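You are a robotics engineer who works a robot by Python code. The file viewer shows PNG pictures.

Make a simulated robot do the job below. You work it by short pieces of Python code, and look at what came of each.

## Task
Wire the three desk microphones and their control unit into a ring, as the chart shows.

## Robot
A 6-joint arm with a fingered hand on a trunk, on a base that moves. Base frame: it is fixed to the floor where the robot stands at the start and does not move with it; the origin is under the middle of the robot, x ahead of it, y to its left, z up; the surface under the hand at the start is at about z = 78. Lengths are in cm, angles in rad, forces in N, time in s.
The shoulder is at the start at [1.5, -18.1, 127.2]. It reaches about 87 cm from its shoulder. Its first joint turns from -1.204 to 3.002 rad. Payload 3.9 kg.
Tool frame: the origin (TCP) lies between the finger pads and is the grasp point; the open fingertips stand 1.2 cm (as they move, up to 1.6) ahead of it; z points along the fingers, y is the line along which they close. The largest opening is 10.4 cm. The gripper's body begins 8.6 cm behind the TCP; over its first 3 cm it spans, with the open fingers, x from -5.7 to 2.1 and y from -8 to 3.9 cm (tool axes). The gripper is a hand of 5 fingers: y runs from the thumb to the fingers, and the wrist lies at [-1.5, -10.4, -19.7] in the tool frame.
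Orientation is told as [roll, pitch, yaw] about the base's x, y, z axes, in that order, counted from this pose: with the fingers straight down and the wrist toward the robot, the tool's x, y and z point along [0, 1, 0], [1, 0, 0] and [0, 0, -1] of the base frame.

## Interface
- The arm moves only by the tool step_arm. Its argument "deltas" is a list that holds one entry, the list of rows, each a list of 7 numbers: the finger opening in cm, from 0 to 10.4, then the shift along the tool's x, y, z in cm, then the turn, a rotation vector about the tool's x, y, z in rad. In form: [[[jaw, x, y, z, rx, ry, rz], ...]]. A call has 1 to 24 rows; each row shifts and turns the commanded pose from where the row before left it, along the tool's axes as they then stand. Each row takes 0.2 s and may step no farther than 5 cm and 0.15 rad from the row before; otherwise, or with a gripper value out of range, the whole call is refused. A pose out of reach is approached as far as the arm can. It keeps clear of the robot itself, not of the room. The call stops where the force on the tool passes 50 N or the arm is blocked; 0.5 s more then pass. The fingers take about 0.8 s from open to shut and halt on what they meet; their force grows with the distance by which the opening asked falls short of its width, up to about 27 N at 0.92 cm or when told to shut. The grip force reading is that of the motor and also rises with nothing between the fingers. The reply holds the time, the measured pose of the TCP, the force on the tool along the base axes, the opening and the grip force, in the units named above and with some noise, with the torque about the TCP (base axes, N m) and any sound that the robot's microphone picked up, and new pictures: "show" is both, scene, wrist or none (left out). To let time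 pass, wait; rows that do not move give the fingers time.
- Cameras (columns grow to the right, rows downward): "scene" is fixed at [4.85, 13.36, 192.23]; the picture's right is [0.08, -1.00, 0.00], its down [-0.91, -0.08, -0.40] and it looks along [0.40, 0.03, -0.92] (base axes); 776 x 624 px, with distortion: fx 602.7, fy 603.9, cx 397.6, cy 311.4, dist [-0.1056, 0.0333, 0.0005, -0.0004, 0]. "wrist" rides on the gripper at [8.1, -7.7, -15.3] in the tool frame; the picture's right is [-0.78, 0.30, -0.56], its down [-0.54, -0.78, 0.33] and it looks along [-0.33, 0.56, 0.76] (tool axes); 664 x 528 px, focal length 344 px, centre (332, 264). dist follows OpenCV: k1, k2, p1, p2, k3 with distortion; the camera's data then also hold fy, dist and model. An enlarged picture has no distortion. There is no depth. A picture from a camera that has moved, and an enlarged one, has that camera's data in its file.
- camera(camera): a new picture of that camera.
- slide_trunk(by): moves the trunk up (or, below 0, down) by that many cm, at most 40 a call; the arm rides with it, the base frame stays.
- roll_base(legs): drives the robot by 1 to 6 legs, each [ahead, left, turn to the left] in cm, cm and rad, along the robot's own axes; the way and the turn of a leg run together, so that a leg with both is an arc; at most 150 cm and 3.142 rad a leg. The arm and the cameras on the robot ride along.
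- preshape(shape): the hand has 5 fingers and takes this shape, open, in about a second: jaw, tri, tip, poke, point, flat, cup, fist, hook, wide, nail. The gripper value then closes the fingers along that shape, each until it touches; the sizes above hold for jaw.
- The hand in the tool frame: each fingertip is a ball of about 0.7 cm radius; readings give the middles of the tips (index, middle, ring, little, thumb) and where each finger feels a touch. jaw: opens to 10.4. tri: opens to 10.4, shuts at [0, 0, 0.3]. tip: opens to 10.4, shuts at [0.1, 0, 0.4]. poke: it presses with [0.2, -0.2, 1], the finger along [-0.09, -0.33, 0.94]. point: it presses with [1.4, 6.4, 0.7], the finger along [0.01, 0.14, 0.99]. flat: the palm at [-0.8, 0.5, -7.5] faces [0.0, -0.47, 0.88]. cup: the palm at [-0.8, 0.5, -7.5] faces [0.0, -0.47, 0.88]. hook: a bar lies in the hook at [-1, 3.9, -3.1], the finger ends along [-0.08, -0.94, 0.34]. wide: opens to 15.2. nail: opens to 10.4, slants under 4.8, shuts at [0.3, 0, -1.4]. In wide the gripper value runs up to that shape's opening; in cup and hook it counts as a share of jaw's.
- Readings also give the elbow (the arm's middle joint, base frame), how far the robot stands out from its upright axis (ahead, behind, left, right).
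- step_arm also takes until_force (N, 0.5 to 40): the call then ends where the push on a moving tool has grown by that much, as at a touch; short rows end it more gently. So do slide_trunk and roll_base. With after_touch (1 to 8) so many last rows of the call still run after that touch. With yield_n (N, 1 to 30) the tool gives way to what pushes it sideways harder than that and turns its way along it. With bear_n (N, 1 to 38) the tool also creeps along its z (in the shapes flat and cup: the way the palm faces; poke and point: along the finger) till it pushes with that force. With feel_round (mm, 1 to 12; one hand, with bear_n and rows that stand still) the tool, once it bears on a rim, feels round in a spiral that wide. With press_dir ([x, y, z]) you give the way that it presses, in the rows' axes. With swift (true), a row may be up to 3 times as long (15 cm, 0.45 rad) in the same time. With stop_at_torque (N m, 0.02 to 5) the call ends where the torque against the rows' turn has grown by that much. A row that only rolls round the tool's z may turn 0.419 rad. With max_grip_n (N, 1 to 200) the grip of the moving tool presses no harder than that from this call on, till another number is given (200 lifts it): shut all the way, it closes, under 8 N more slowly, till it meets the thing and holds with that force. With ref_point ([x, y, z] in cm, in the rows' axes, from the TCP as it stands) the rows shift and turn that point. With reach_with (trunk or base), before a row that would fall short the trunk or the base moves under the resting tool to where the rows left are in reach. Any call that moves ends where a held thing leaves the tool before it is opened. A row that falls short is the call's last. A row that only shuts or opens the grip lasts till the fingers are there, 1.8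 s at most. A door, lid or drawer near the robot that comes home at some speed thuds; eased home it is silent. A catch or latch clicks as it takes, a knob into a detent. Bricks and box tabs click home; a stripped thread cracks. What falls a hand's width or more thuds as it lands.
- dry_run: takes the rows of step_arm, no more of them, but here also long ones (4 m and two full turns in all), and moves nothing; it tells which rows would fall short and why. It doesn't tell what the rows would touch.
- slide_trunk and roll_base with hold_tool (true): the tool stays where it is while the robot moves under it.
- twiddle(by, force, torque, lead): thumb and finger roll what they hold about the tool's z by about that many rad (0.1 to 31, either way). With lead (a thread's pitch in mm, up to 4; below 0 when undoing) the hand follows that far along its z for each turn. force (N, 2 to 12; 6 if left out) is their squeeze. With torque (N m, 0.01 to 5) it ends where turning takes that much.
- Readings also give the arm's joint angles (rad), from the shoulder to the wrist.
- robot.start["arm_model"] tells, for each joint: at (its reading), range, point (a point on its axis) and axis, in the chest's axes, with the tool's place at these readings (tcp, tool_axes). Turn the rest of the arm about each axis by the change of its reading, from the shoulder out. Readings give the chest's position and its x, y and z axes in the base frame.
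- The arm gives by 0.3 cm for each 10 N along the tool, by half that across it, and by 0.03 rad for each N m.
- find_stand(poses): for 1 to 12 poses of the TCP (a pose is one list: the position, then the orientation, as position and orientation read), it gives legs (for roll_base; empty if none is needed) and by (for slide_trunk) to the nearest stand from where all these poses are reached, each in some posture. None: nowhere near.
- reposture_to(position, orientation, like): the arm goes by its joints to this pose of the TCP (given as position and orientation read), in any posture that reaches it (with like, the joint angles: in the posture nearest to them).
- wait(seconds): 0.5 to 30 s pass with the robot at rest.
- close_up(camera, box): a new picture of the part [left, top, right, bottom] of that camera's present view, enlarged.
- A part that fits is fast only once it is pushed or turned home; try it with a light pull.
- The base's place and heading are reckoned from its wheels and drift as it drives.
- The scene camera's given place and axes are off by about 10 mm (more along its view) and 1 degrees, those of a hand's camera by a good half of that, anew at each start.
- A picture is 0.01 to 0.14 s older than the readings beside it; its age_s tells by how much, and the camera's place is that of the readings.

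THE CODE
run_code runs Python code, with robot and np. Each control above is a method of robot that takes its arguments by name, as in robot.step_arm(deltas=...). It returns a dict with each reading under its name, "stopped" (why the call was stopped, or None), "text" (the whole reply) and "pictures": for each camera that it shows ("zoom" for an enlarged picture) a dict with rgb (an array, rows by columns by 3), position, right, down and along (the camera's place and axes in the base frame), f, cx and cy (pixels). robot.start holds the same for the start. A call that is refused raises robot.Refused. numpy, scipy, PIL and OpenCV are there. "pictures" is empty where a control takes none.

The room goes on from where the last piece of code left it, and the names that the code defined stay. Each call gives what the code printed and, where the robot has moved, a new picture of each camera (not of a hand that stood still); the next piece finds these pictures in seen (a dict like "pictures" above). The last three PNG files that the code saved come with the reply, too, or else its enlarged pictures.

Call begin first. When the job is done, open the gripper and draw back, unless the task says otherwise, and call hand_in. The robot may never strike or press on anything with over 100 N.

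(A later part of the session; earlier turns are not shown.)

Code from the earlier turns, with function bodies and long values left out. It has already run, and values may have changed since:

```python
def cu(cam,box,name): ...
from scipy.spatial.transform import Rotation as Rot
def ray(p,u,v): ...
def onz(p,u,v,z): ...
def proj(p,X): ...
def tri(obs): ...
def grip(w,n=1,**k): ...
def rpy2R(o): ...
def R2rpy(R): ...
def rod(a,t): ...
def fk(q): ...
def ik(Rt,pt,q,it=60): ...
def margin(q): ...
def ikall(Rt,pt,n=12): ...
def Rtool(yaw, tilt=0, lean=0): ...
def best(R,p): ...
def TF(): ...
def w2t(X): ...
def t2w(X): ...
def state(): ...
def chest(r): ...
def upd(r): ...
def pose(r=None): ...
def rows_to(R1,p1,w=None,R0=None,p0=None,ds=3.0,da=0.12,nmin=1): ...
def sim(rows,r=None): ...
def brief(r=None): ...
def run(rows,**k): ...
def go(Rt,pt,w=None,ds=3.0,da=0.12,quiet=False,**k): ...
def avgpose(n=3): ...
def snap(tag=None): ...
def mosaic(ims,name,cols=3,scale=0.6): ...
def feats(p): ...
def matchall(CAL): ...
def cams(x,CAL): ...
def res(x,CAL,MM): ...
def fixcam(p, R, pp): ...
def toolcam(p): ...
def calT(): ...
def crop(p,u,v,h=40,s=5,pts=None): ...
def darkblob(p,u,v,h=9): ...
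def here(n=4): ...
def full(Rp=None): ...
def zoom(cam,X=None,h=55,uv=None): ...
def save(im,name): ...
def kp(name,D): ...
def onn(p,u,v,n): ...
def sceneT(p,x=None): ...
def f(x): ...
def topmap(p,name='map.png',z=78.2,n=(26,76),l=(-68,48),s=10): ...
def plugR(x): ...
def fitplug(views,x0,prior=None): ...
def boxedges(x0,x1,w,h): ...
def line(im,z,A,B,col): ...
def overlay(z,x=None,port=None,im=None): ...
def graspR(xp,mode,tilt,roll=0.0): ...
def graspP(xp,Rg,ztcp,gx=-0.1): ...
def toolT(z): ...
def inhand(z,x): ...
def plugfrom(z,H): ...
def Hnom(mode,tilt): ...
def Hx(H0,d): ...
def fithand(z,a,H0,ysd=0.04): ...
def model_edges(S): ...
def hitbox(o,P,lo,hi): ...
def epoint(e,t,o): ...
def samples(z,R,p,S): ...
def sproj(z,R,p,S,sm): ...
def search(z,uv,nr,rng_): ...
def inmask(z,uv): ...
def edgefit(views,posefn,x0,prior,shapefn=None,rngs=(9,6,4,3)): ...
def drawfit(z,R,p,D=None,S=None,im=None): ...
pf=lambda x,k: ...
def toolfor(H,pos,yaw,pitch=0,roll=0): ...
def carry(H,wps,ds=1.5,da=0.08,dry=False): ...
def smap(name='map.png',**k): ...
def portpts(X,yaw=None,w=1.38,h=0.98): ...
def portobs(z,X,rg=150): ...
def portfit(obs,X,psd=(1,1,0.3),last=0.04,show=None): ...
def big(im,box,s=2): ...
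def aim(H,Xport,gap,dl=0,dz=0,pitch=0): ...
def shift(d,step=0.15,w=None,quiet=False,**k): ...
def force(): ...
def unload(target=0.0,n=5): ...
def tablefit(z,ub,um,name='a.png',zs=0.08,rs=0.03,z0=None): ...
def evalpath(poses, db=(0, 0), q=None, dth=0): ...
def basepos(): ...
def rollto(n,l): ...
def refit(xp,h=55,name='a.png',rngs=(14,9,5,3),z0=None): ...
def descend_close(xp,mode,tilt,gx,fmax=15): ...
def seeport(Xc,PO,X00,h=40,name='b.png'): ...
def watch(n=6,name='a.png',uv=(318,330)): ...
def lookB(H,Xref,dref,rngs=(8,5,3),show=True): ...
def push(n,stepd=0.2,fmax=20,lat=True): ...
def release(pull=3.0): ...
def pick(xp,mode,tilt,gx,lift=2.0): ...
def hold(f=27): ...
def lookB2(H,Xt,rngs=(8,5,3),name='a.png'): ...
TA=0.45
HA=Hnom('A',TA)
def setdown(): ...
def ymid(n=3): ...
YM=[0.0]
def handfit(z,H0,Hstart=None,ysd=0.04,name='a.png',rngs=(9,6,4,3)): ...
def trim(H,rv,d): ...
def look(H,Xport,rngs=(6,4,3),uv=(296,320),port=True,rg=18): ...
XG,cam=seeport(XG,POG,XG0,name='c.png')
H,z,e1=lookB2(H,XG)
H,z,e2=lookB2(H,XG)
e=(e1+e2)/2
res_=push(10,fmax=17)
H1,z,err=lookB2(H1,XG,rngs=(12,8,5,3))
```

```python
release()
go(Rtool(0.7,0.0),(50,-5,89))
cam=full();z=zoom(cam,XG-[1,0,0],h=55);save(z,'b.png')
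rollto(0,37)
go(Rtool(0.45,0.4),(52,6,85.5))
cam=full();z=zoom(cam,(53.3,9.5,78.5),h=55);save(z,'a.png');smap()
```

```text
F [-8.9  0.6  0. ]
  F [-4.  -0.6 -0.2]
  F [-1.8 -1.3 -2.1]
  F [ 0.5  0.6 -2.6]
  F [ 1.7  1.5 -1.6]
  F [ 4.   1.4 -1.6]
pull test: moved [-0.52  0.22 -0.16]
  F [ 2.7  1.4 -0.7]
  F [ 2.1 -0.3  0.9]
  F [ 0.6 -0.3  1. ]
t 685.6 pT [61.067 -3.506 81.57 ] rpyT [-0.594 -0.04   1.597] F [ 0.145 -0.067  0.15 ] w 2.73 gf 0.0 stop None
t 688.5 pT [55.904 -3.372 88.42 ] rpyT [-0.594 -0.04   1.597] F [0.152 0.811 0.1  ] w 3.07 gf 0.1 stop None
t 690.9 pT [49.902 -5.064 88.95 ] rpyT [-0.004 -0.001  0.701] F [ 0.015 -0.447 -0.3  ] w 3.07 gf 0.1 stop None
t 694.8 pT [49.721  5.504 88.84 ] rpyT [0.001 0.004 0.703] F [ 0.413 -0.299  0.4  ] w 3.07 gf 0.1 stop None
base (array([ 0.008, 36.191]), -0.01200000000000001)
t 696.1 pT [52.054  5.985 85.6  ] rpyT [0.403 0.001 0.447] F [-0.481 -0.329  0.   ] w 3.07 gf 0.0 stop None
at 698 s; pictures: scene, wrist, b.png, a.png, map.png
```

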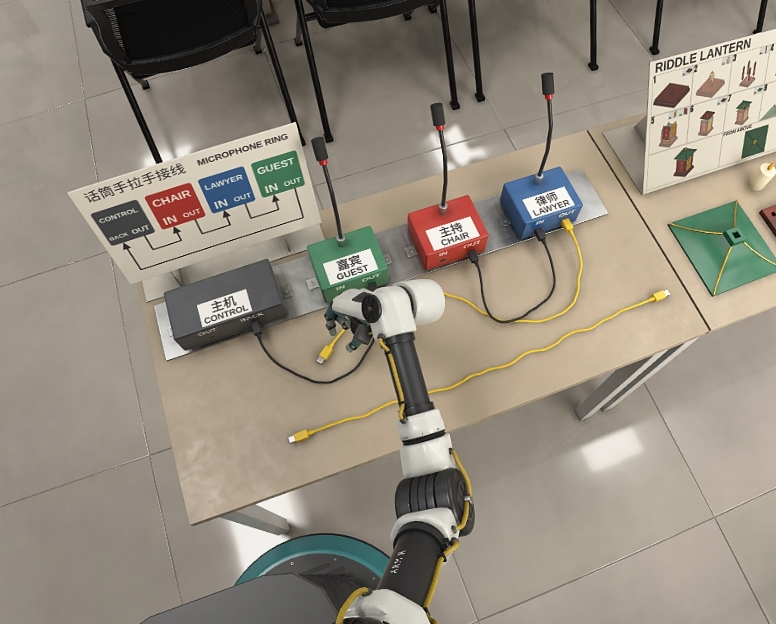

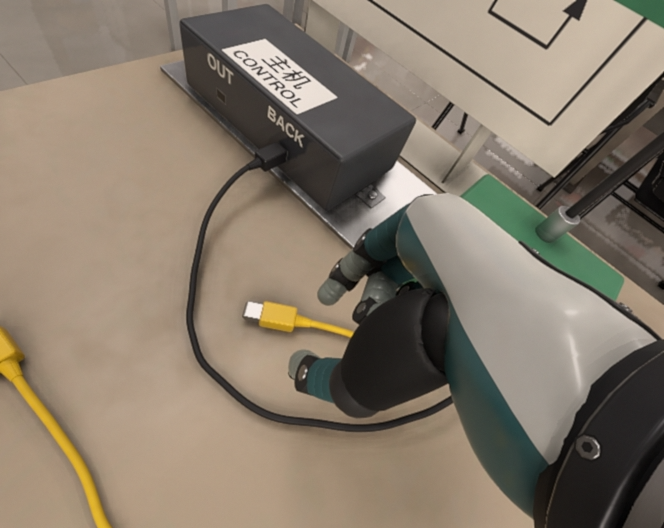

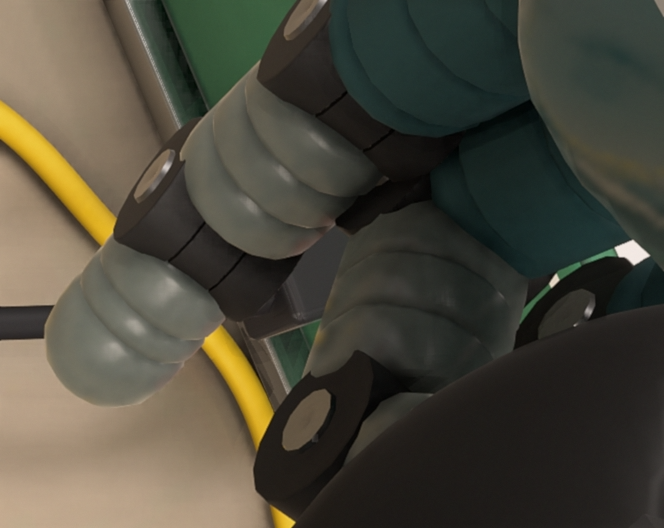

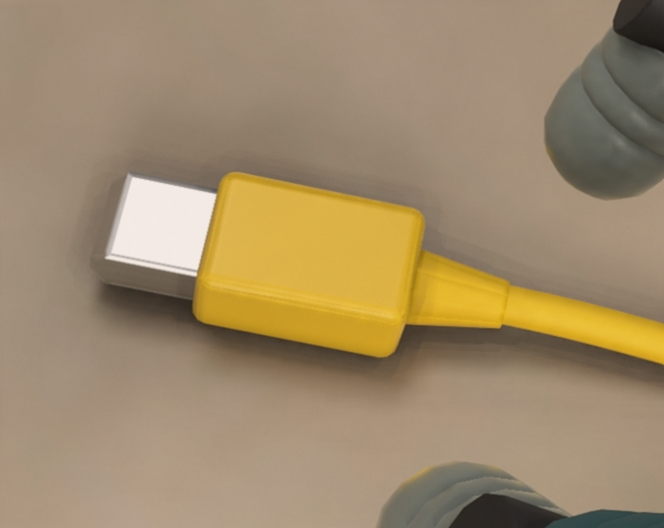

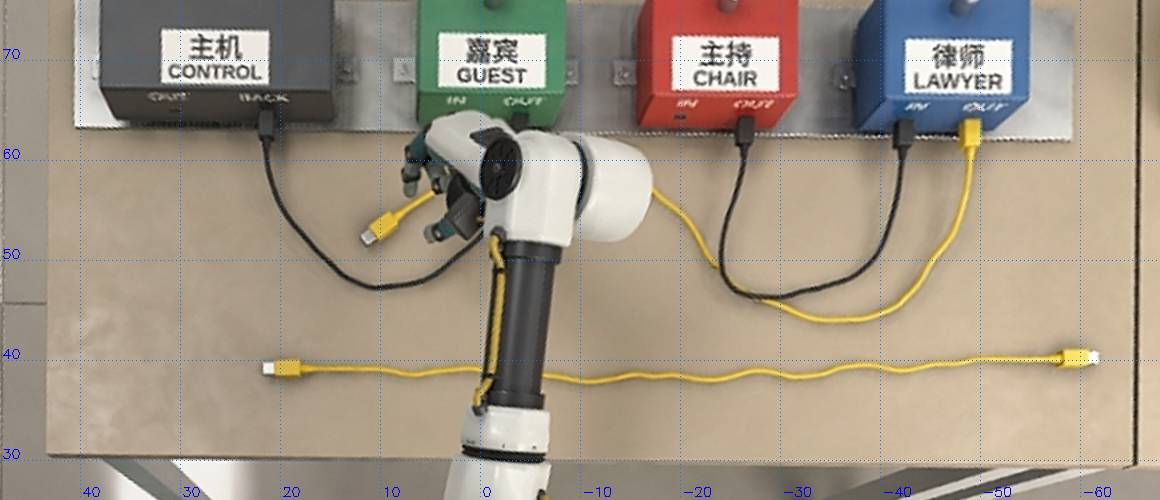

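```python
xp=tablefit(z,(312,244),(160,222),'b.png')
Rg=graspR(xp,'A',TA);pg=graspP(xp,Rg,79.0,-0.3)
PATH=[(53,14,83,1.8),(53,18,84,1.4),(53,13,83,0.9),(55,7,82.5,0.35),(56,3,81.6,0)]
print(evalpath([(Rg,pg)]+[toolfor(HA,w[:3],w[3]) for w in PATH]+[toolfor(HA,(62,2.8,81.1),0)]))
go(Rg,pg+[0,0,4.5],w=2.7)
go(Rg,pg+[0,0,2.2])
xp,z=refit(xp)
```

```text
plug [53.12   9.659 78.447  0.002  0.012  2.209] sd [0.014 0.012 0.04  0.009 0.015 0.006]
([0.57, 0.59, 0.47, 0.41, 0.38, 0.38, 0.39], array([ 0.57, -0.  ,  0.  ,  0.92, -0.72, -1.14,  1.92]))
t 699.0 pT [53.56   9.222 83.51 ] rpyT [0.449 0.    0.643] F [ 0.091 -0.042 -0.1  ] w 2.54 gf 0.1 stop None
t 699.7 pT [53.349  9.385 81.21 ] rpyT [ 0.45  -0.002  0.64 ] F [-1.265  0.36   0.1  ] w 2.54 gf 0.1 stop None
plug [53.141  9.671 78.496  0.003  0.012  2.214] sd [0.011 0.012 0.035 0.008 0.013 0.005]
at 702 s; pictures: scene, wrist, b.png, a.png
```

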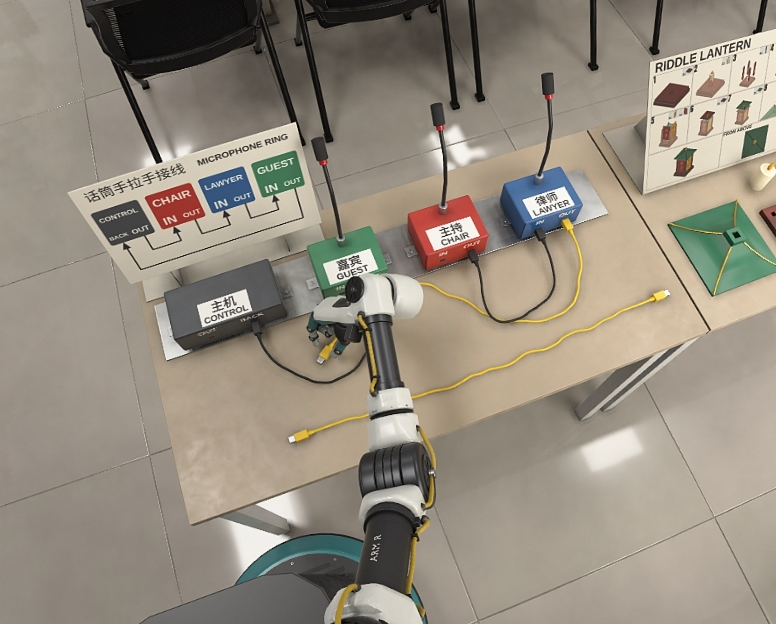

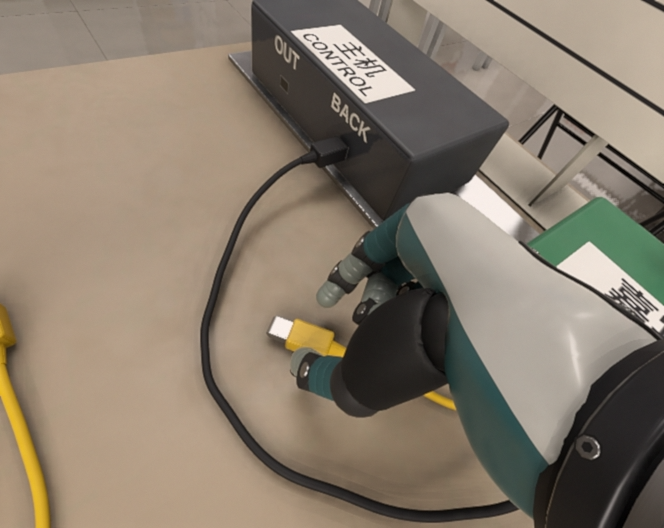

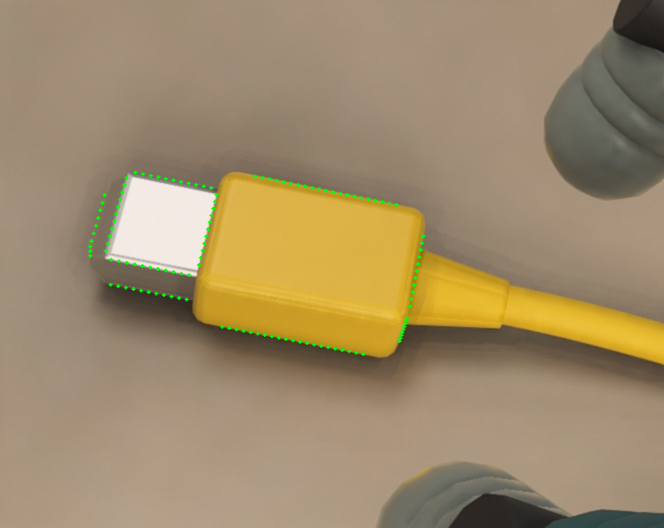

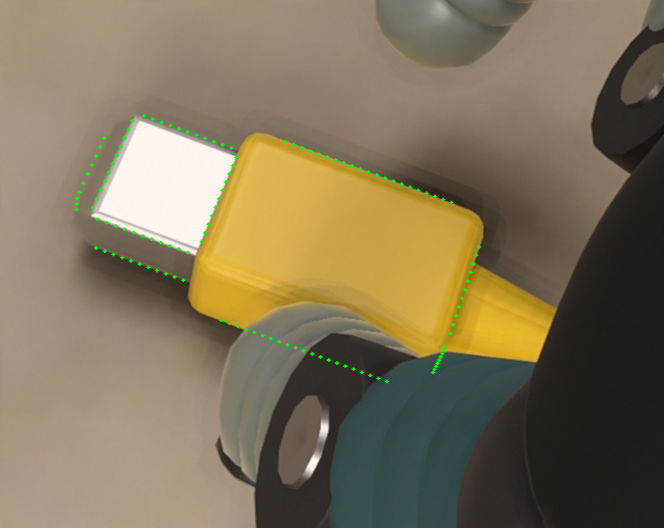

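```python
pick(xp,'A',TA,-0.3,lift=2.5)
hold(20)
H0=HA;YM[0]=ymid(3);print(YM)
Hs=(HA[0],HA[1]+HA[0]@[0.25,-YM[0],-0.1])
cam=full();z=zoom(cam,uv=(305,325),h=55);H=handfit(z,H0,Hs,rngs=(12,8,5,3),name='a.png')
carry(Hs,PATH[:2],ds=1,da=0.06);smap('b.png')
carry(Hs,PATH[2:4],ds=1,da=0.06);smap()
```

```text
t 705.1 pT [53.453  9.348 79.26 ] rpyT [ 0.456 -0.001  0.643] F [0.606 0.602 0.1  ] w 2.55 gf 0.1 stop stopped in row 11: the force on the tool changed by as much as was asked; the commanded pose now lies on the row's line, as far along as the tool got
    touch : [None, None, None, None, [-0.64, -2.32, 1.1]]
    stopped in row 11 : the force on the tool changed by as much as was asked; the commanded pose now lies on the row's line, as far along as the tool got
t 707.2 pT [53.431  9.347 79.25 ] rpyT [0.456 0.001 0.643] F [-0.16  -0.037  0.96 ] w 0.96 gf 3.8 stop None
    touch : [[0.08, 0.65, 0.41], None, None, None, [0.05, -0.97, 0.46]]
t 708.8 pT [53.429  9.249 81.7  ] rpyT [ 0.451 -0.001  0.643] F [ 0.239 -0.439 -1.1  ] w 0.93 gf 3.8 stop None
    touch : [[0.14, 0.59, 0.57], None, None, None, [0.1, -0.97, 0.32]]
t 709.6 pT [53.434  9.236 81.69 ] rpyT [ 0.455 -0.001  0.644] F [-0.082 -0.226 -0.22 ] w 1.09 gf 8.9 stop None
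    touch : [[0.09, 0.62, 0.34], None, None, None, [0.06, -1.08, 0.35]]
[0.13, 1.01, 0.35] [0.02, -1.53, 0.26]
[-0.215]
inhand d [ 0.261  0.156 -0.051  0.006 -0.01  -0.002] sd [0.006 0.016 0.034 0.008 0.014 0.006] tip [ 2.6   -0.152  1.932]
sim (True, 0.47, 0.1, array([ 0.22,  0.07,  0.  ,  1.74,  0.32, -1.21,  0.33])) 14
t 716.6 pT [53.026 17.509 84.94 ] rpyT [ 0.45   0.003 -0.168] F [-0.083 -0.182  0.2  ] w 1.07 gf 8.7 stop None
    touch : [[0.1, 0.6, 0.41], None, None, None, [0.07, -0.99, 0.32]]
sim (True, 0.38, 0.06, array([ 0.24, -0.02,  0.  ,  1.51, -0.53, -1.14,  1.44])) 19
t 720.9 pT [54.517  6.583 83.02 ] rpyT [ 0.45   0.    -1.223] F [-0.008  0.223  0.   ] w 1.07 gf 8.7 stop None
    touch : [[0.12, 0.59, 0.34], None, None, None, [0.12, -1.0, 0.27]]
at 721 s; pictures: scene, wrist, a.png, b.png, map.png
```

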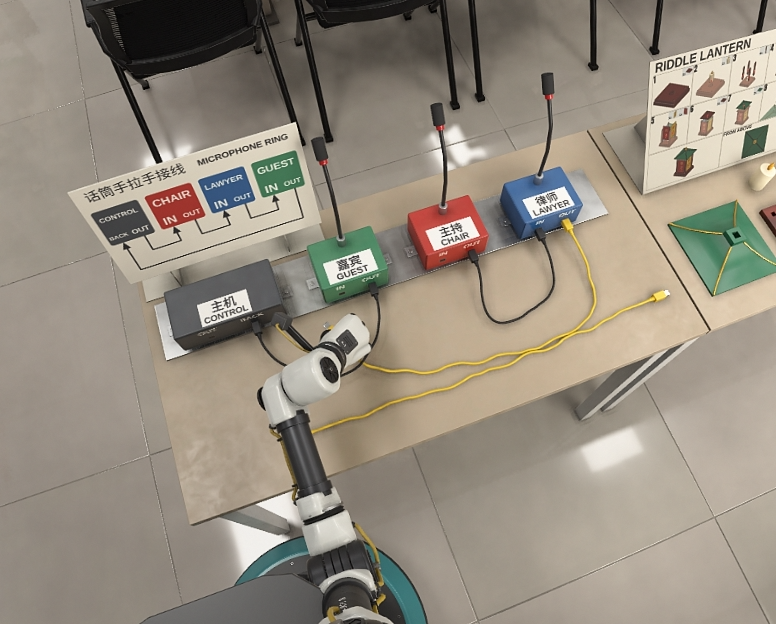

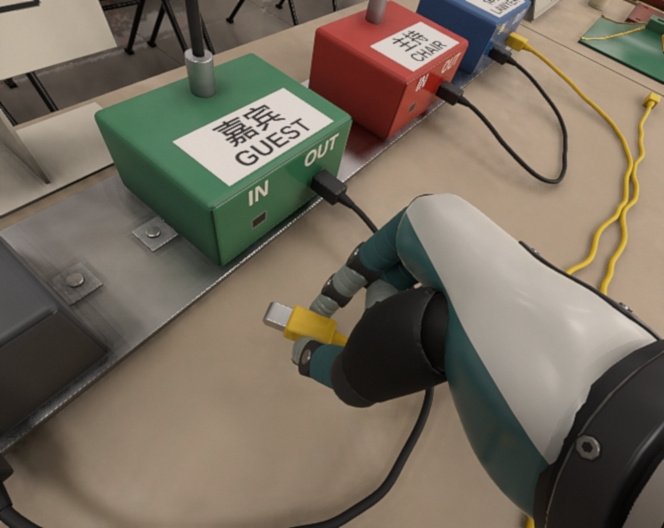

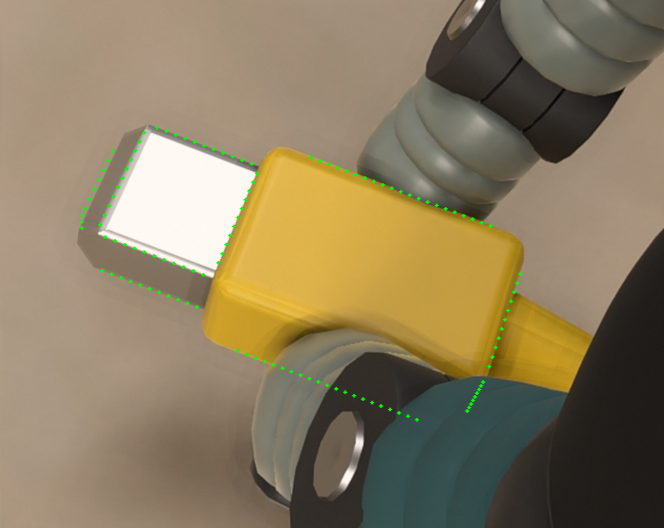

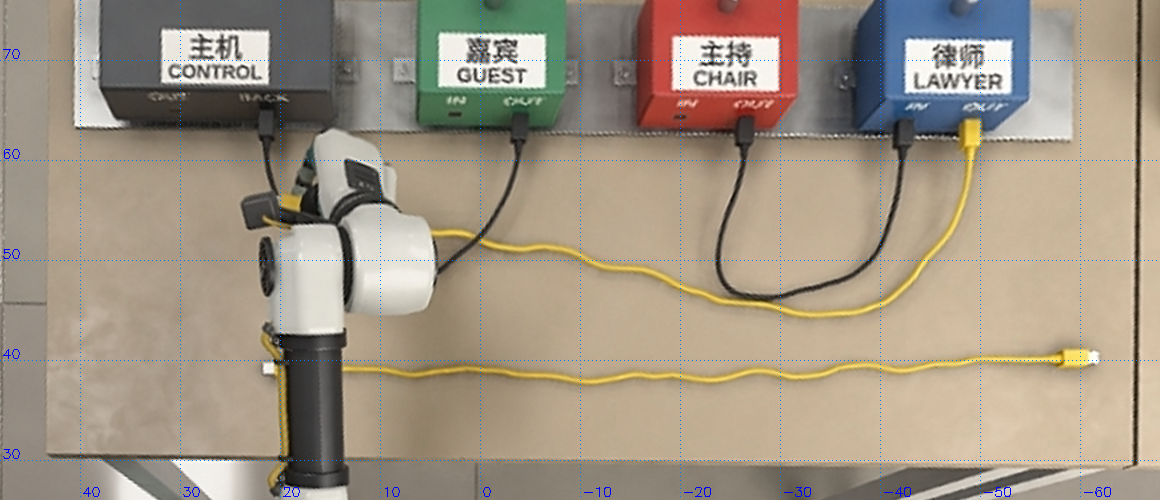

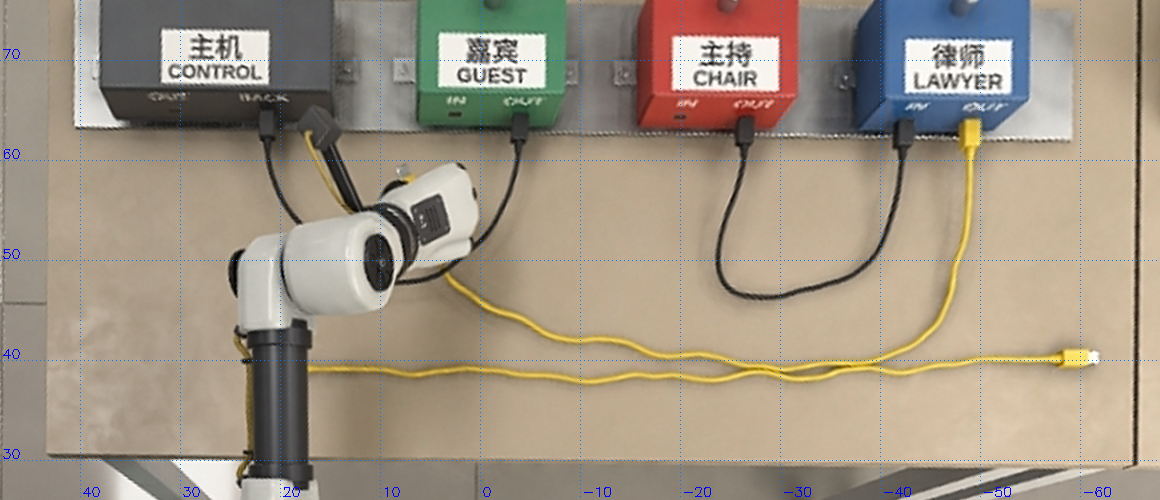

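```python
cam=full();XI0=onz(cam,260,219,81.13);print(XI0)
POI=[portobs(zoom(cam,XI0,40),XI0,60)];XI,_=portfit(POI,XI0,psd=(1,1,.08))
z=zoom(cam,XG-[1,0,0],h=45);save(z,'c.png')
z=zoom(cam,uv=(305,325),h=55);H=handfit(z,H0,H,rngs=(12,8,5,3),name=None)
def seeport(Xc,PO,X00,h=40,name='b.png',rg=35):
    cam=full();zp=zoom(cam,Xc,h);PO.append(portobs(zp,Xc,rg));Xc,Xl=portfit(PO,X00,psd=(1,1,0.08))
    if name: save(overlay(zp,port=Xl),name)
    return Xc,cam
carry(H,[(56,3,81.6,0)],ds=1,da=0.06);XI,cam=seeport(XI,POI,XI0,name=None)
carry(H,[aim(H,XI,2.0)],ds=0.7,da=0.04);XI,cam=seeport(XI,POI,XI0)
YM[0]=ymid(3);z=zoom(cam,uv=(305,325),h=55);H=handfit(z,H0,H,rngs=(12,8,5,3),name='a.png');print(plugfrom(z,H))
```

```text
[63.121  2.469 81.13 ]
port [63.091  2.568 81.107] sd [0.057 0.058 0.069] view offs [-0.    0.   -0.01] res 0.2
inhand d [ 0.264  0.142 -0.107  0.062 -0.033 -0.01 ] sd [0.005 0.015 0.031 0.008 0.012 0.006] tip [ 2.603 -0.117  1.928]
sim (True, 0.37, 0.06, array([ 0.37, -0.03,  0.  ,  1.25, -0.77, -1.26,  1.8 ])) 6
t 724.6 pT [55.649  3.126 82.32 ] rpyT [ 0.42  -0.061 -1.565] F [ 0.56  -0.697 -0.5  ] w 1.07 gf 8.9 stop None
    touch : [[0.08, 0.54, 0.31], None, None, None, [0.14, -0.95, 0.3]]
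port [63.213  2.625 81.082] sd [0.145 0.091 0.073] view offs [-0.11 -0.07 -0.    0.11  0.07 -0.01] res 0.31
sim (True, 0.38, 0.04, array([ 0.45, -0.02,  0.  ,  1.11, -0.78, -1.22,  1.85])) 4
t 728.1 pT [57.77   2.473 81.81 ] rpyT [ 0.415 -0.065 -1.575] F [-1.042  0.368 -0.1  ] w 0.97 gf 9.2 stop None
    touch : [[0.16, 0.75, 0.39], None, None, None, [0.11, -0.88, 0.26]]
port [63.092  2.646 81.101] sd [0.049 0.048 0.06 ] view offs [-0.01 -0.07  0.01  0.22  0.06 -0.01 -0.06  0.   -0.01] res 0.29
inhand d [ 0.299  0.082 -0.135  0.136 -0.039  0.011] sd [0.005 0.014 0.028 0.01  0.011 0.005] tip [ 2.629 -0.112  1.955]
[58.342  2.492 81.093  0.071 -0.003  0.007]
at 732 s; pictures: scene, wrist, c.png, b.png, a.png
```

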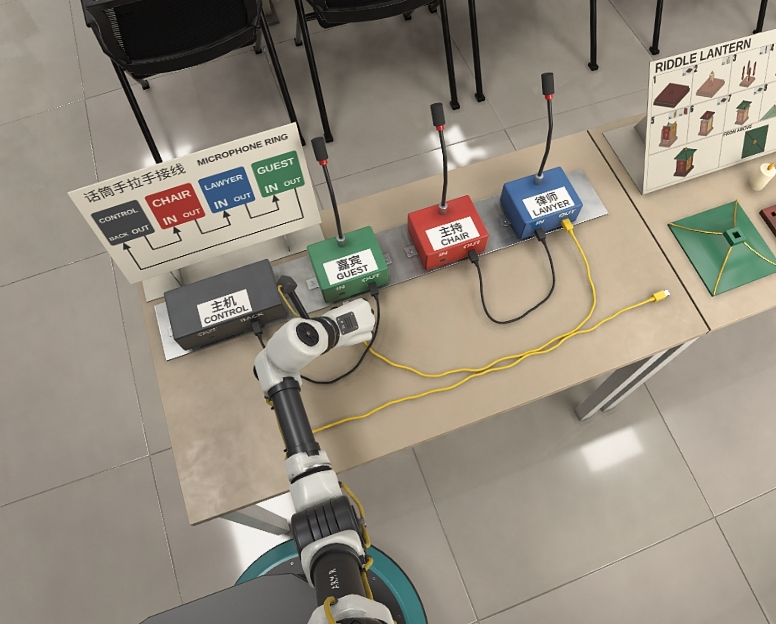

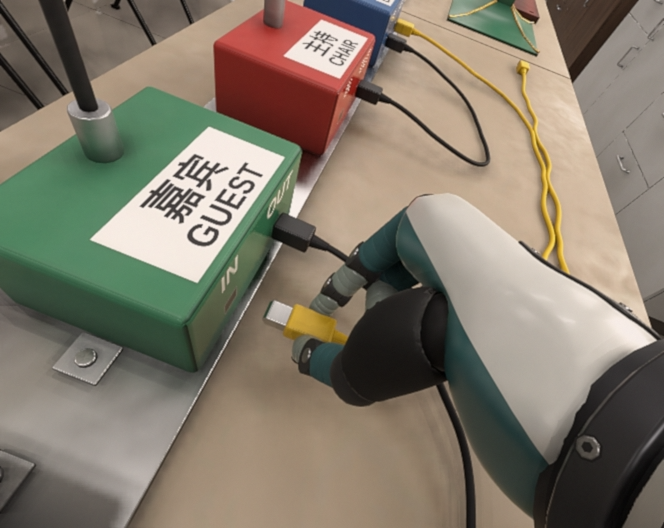

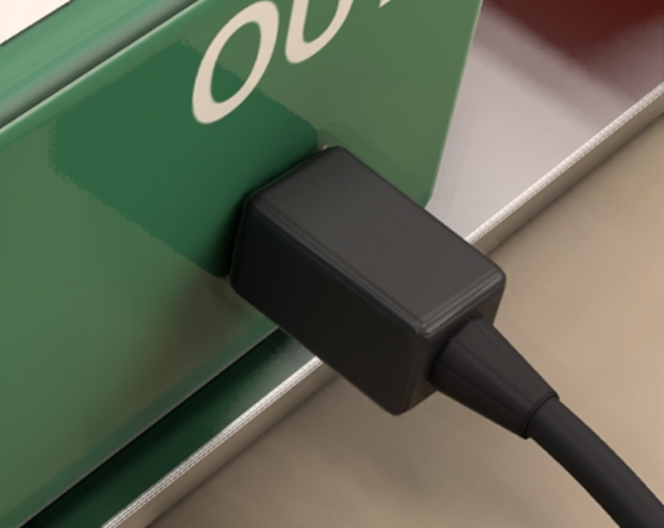

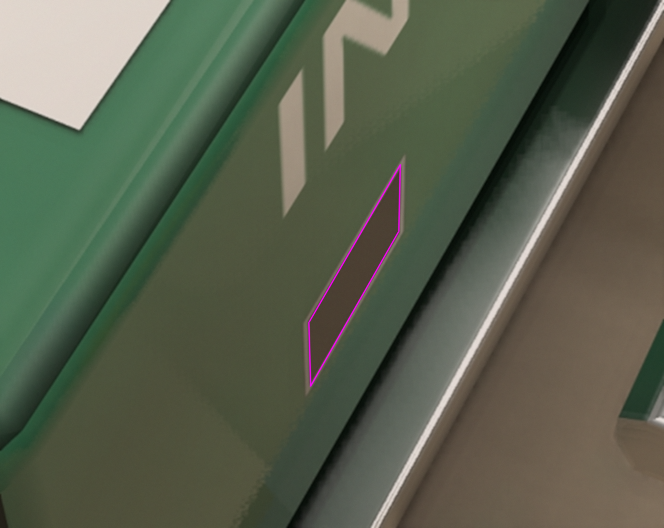

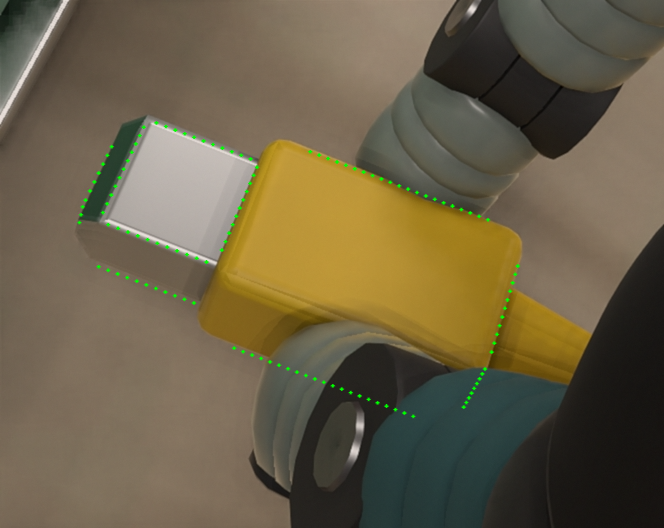

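```python
shift((1.4,0.08,0.0),step=0.3)
Hs=(H0[0]@Rot.from_euler('xyz',[0.05,-0.02,0.0]).as_matrix(),H[1])
H,z,err=look(Hs,XI,rngs=(5,3))
```

```text
t 733.4 pT [59.466  2.476 81.85 ] rpyT [ 0.415 -0.065 -1.575] F [-0.78  -0.742  0.2  ] w 0.98 gf 9.3 stop None
    touch : [[0.13, 0.66, 0.43], None, None, None, [0.16, -0.87, 0.28]]
inhand d [ 0.287  0.068 -0.146  0.074 -0.042  0.015] sd [0.005 0.013 0.028 0.008 0.012 0.006] tip [ 2.616 -0.106  1.952]
port [63.249  2.543 81.109] sd [0.007 0.025 0.04 ] view offs [ 0. -0.  0.] res 0.65
plug [59.983  2.493 81.081  0.009 -0.006  0.011] tip-port [-0.616 -0.021 -0.013]
at 735 s; pictures: scene, wrist, a.png
```

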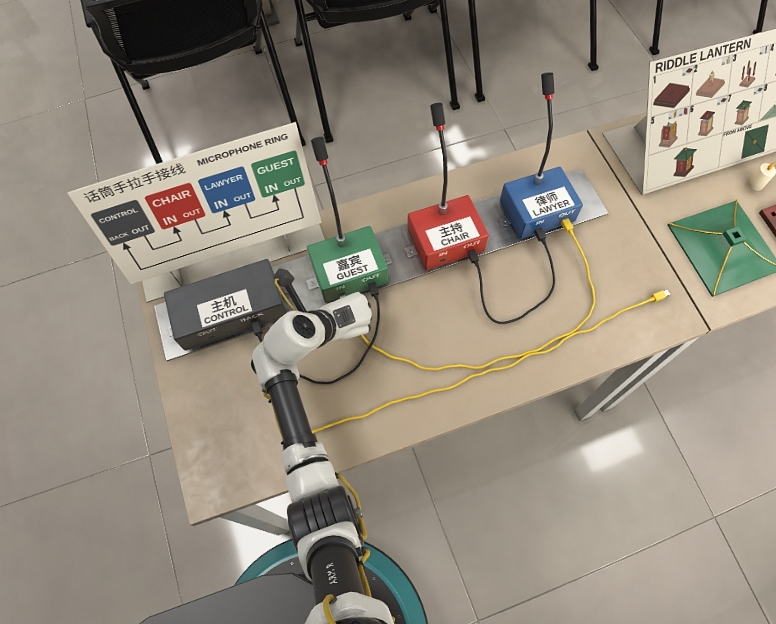

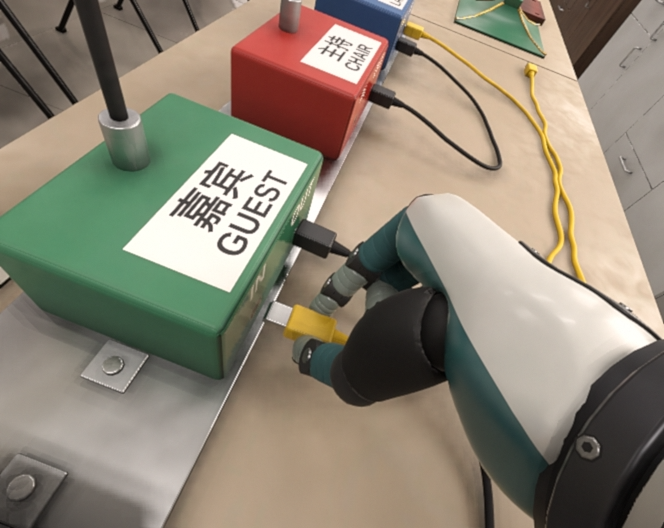

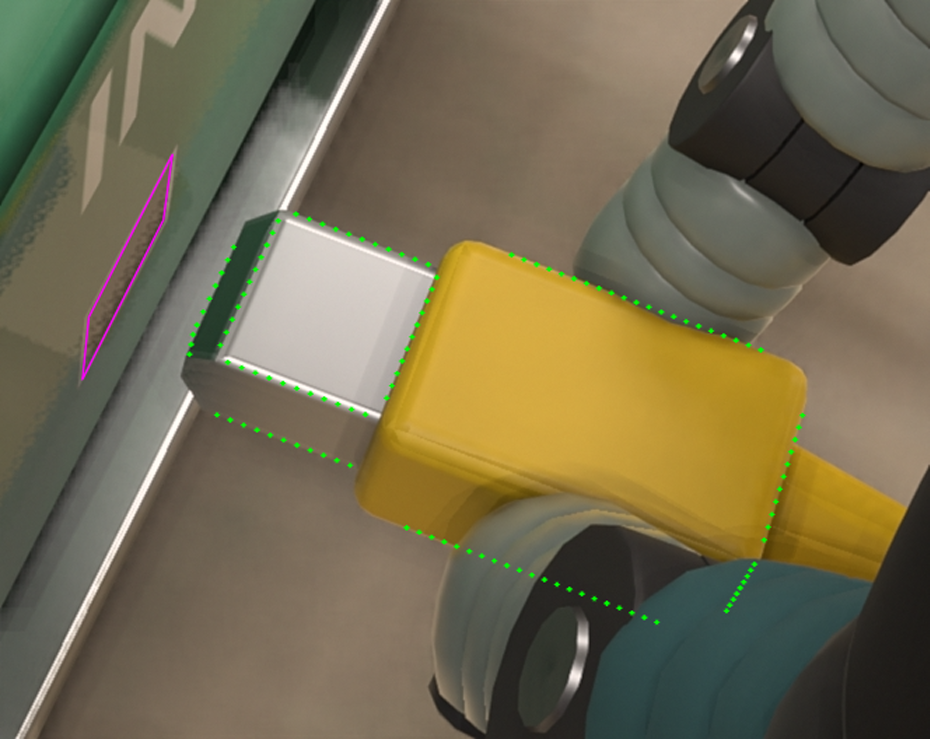

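```python
r=shift((1.05,0.01,0.0),step=0.1,until_force=4);print(force())
cam=full();z=zoom(cam,uv=(296,320),h=55);save(big(z['rgb'],(0,0,664,528),1.4),'a.png')
```

```text
t 737.9 pT [60.389  2.547 81.81 ] rpyT [ 0.415 -0.065 -1.575] F [-2.598  0.092 -0.7  ] w 0.97 gf 8.8 stop None
    touch : [[0.08, 0.73, 0.47], None, None, None, [0.08, -0.88, 0.3]]
[-1.697 -0.487 -0.75 ]
at 741 s; pictures: scene, wrist, a.png
```

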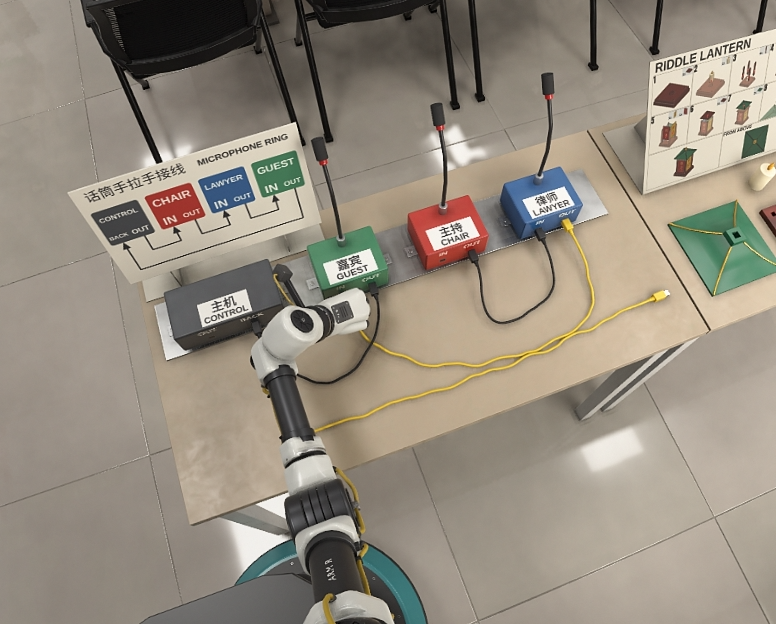

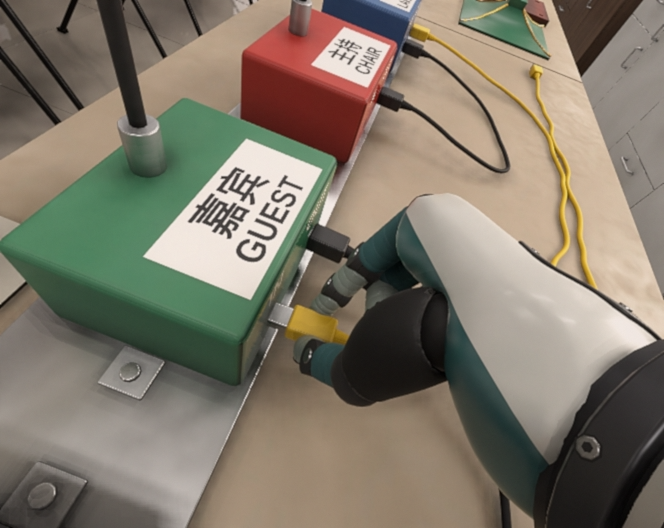

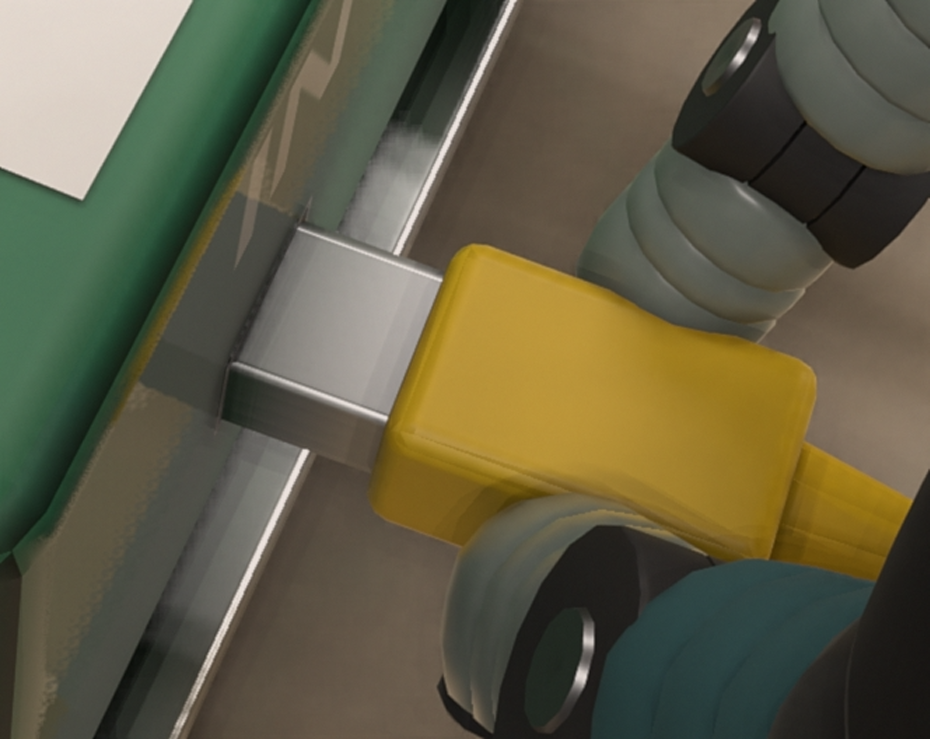

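```python
hold(26)
res_=push(12,fmax=18);print(res_)
cam=full();z=zoom(cam,uv=(300,322),h=55);save(z,'a.png')
```

```text
t 741.5 pT [60.438  2.58  81.81 ] rpyT [ 0.415 -0.065 -1.575] F [-1.895 -0.341 -0.19 ] w 0.93 gf 13.3 stop None
    touch : [[0.17, 0.7, 0.47], None, None, None, [0.02, -0.87, 0.25]]
[0.12, 0.98, 0.44] [0.15, -1.39, 0.34]
  p [60.47  2.46 81.69] F [-3.2  0.1 -0.1] gf 26.3 w 0.79 [0.12, 0.98, 0.44] [0.02, -1.28, 0.14] [0, 4] None 
  p [60.76  2.35 81.69] F [-2.8  0.1  0.2] gf 26.4 w 0.79 [0.12, 0.98, 0.44] [0.02, -1.28, 0.14] [0, 4] None 
  p [60.83  2.41 81.69] F [-4.8 -0.7  0.2] gf 25.8 w 0.79 [0.12, 0.98, 0.44] [0.02, -1.28, 0.14] [0, 4] None 
  p [60.93  2.46 81.76] F [-7.1 -1.   0.7] gf 26.0 w 0.78 [0.12, 0.98, 0.44] [-0.02, -1.3, 0.19] [0, 4] None 
  p [60.92  2.46 81.58] F [-9.2 -0.5  0.6] gf 25.9 w 0.78 [0.12, 0.98, 0.44] [-0.02, -1.3, 0.19] [0, 4] None 
  p [60.97  2.46 81.56] F [-11.   -0.4   1.5] gf 26.4 w 0.78 [0.12, 0.98, 0.44] [-0.02, -1.3, 0.19] [0, 4] None 
  p [61.15  2.41 81.64] F [-13.4   0.8   2.5] gf 26.5 w 0.78 [0.12, 0.98, 0.44] [-0.02, -1.3, 0.19] [0, 4] None 
  p [61.48  2.36 81.65] F [-11.5   0.9   1.3] gf 25.5 w 0.78 [0.12, 0.98, 0.44] [0.14, -1.42, 0.25] [0, 4] snap 
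snap
at 758 s; pictures: scene, wrist, a.png
```

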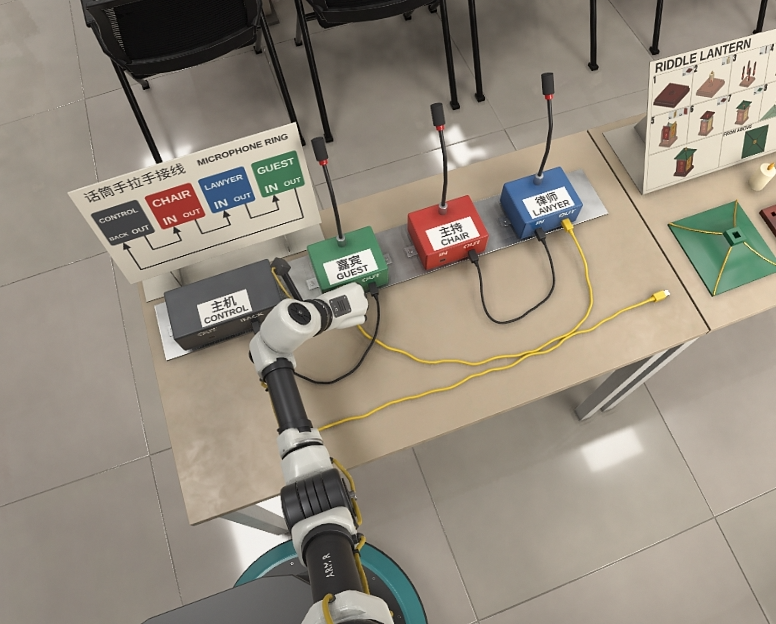

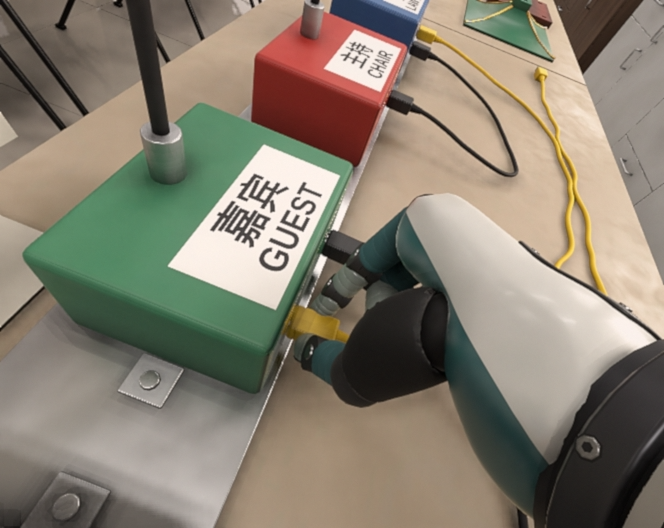

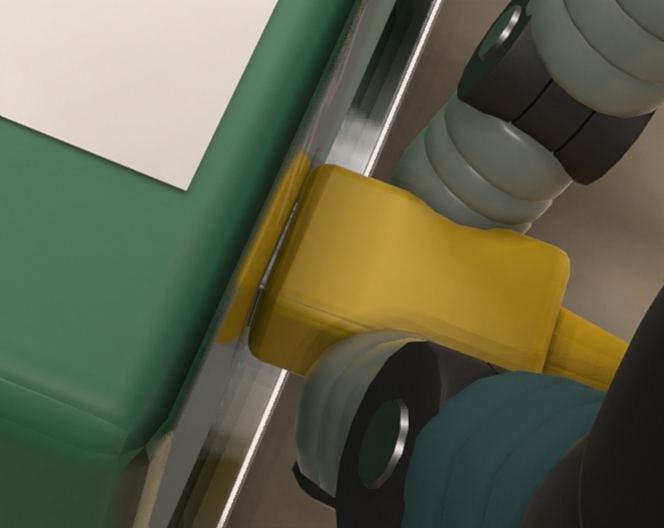

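```python
release()
cam=full();z=zoom(cam,XI-[1,3,0],h=90);save(z,'b.png')
go(Rtool(-0.3,0.4),(45,-2,90))
rollto(0,60)
go(Rtool(0,0.45),(39,16,85))
cam=full();z=zoom(cam,(39.2,19.3,78.5),h=55);save(z,'a.png');smap()
```

```text
F [-11.5   1.    1.2]
  F [-5.   0.5  0.2]
  F [-2.  -0.4 -2. ]
  F [ 2.  -1.2 -0.6]
pull test: moved [-0.13  0.04  0.07]
  F [ 2.4 -1.1 -0.6]
  F [ 2.3 -1.3 -0.5]
  F [ 1.7 -0.6  0.5]
t 769.8 pT [61.412  2.474 81.66 ] rpyT [ 0.412 -0.065 -1.576] F [ 0.026 -0.232  0.04 ] w 3.09 gf 0.0 stop None
t 772.5 pT [55.963  2.443 88.43 ] rpyT [ 0.415 -0.063 -1.575] F [-0.083 -0.182  0.   ] w 3.09 gf 0.0 stop None
t 777.7 pT [44.98  -2.025 90.22 ] rpyT [ 0.401 -0.007 -0.298] F [0.258 0.322 0.1  ] w 3.09 gf 0.1 stop None
t 780.0 pT [44.914 21.625 90.15 ] rpyT [ 0.401 -0.008 -0.298] F [-0.208 -0.454  0.8  ] w 3.09 gf 0.0 stop None
base (array([ 0.027, 59.55 ]), -0.0040000000000000036)
t 781.5 pT [38.903 15.812 85.13 ] rpyT [ 0.448 -0.001 -0.003] F [0.083 0.182 1.   ] w 3.09 gf 0.0 stop None
at 784 s; pictures: scene, wrist, b.png, a.png, map.png
```

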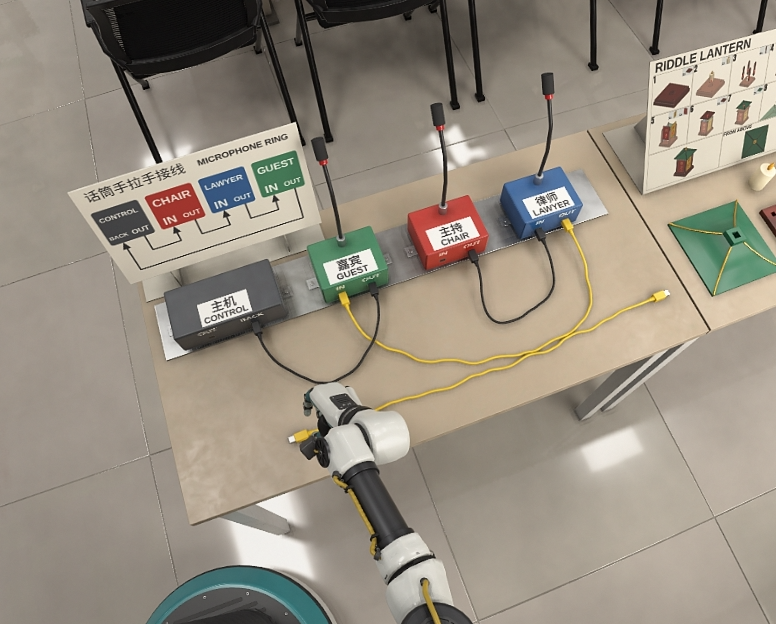

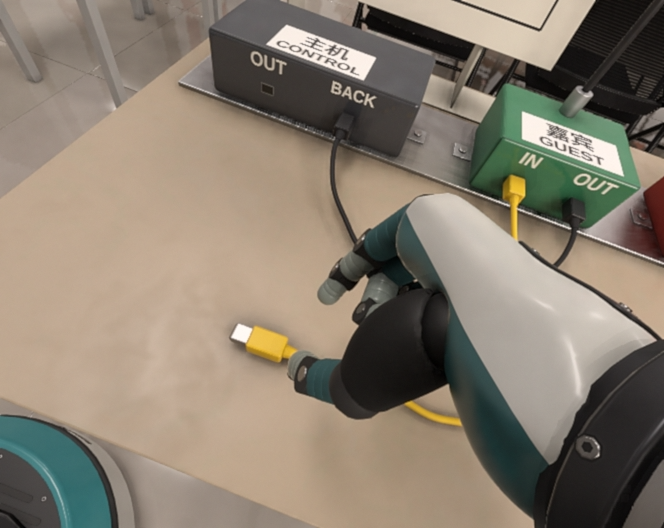

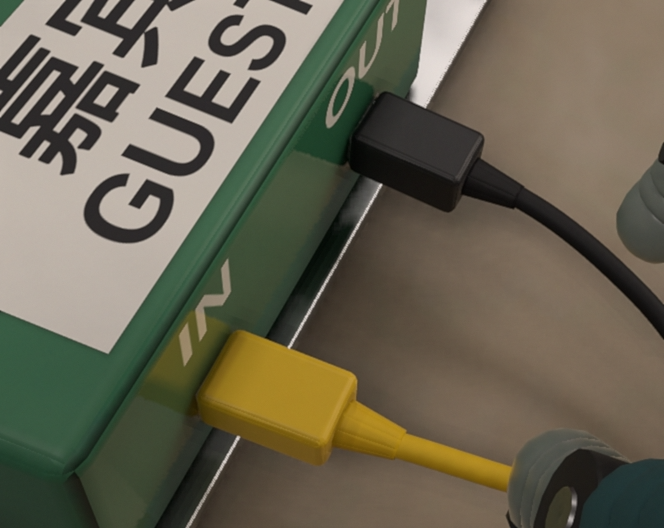

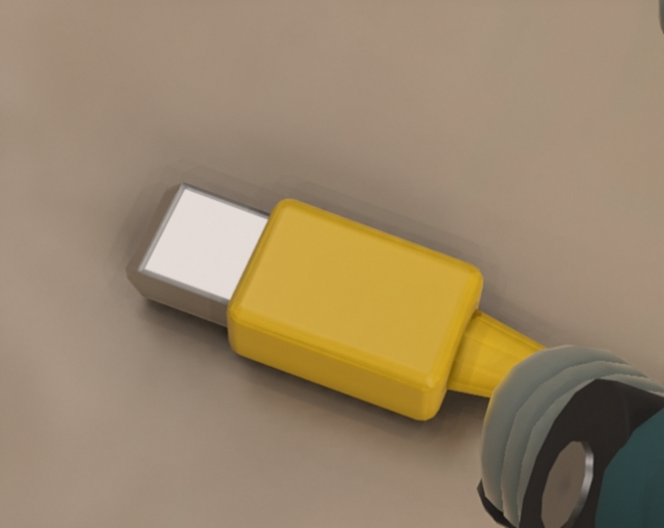

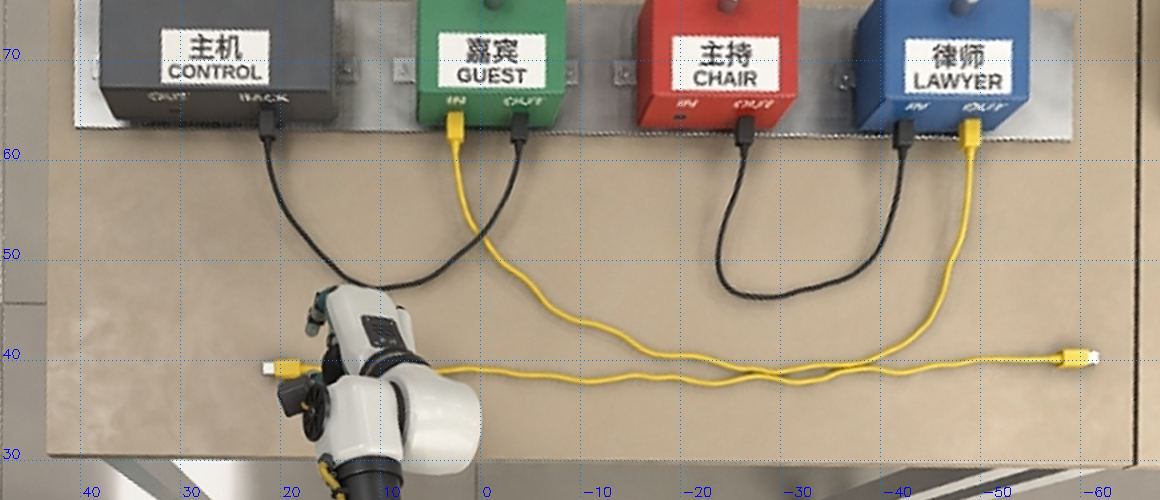

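```python
xp=tablefit(z,(358,292),(205,242),'b.png')
XO0=onz(cam,267,89,81.13);print(XO0)
POO=[portobs(zoom(cam,XO0,40),XO0,50)];XO,_=portfit(POO,XO0,psd=(1,1,.08))
Rg=graspR(xp,'A',TA);pg=graspP(xp,Rg,79.0,-0.3)
PATH=[(36,28,81.5,1.7),(37,36,82,1.4),(45,35,82,0.7),(55,30.5,81.6,0)]
print(evalpath([(Rg,pg)]+[toolfor(HA,w[:3],w[3]) for w in PATH]+[toolfor(HA,(62.3,30,81.1),0)]))
go(Rg,pg+[0,0,4.0],w=2.7)
go(Rg,pg+[0,0,2.2])
xp,z=refit(xp)
XO,cam=seeport(XO,POO,XO0,name='b.png')
```

```text
plug [38.81  18.83  78.466  0.013  0.004  1.577] sd [0.017 0.01  0.052 0.008 0.014 0.005]
[63.366 29.499 81.13 ]
port [63.322 29.431 81.132] sd [0.117 0.06  0.068] view offs [-0. -0.  0.] res 0.22
([0.79, 0.55, 0.37, 0.36, 0.3, 0.3], array([ 0.59, -0.07,  0.  ,  0.89, -0.8 , -1.16,  1.96]))
t 784.3 pT [38.987 18.513 83.05 ] rpyT [ 0.447 -0.001  0.008] F [0.489 0.106 0.8  ] w 2.64 gf 0.1 stop None
t 785.0 pT [38.927 18.287 81.23 ] rpyT [0.45  0.001 0.008] F [0.466 0.776 0.6  ] w 2.67 gf 0.2 stop None
plug [38.989 18.899 78.554 -0.01   0.011  1.589] sd [0.014 0.006 0.033 0.013 0.012 0.006]
port [63.391 29.495 81.143] sd [0.103 0.06  0.063] view offs [-0.01 -0.04 -0.05  0.01  0.04  0.06] res 0.23
at 789 s; pictures: scene, wrist, a.png, b.png
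```

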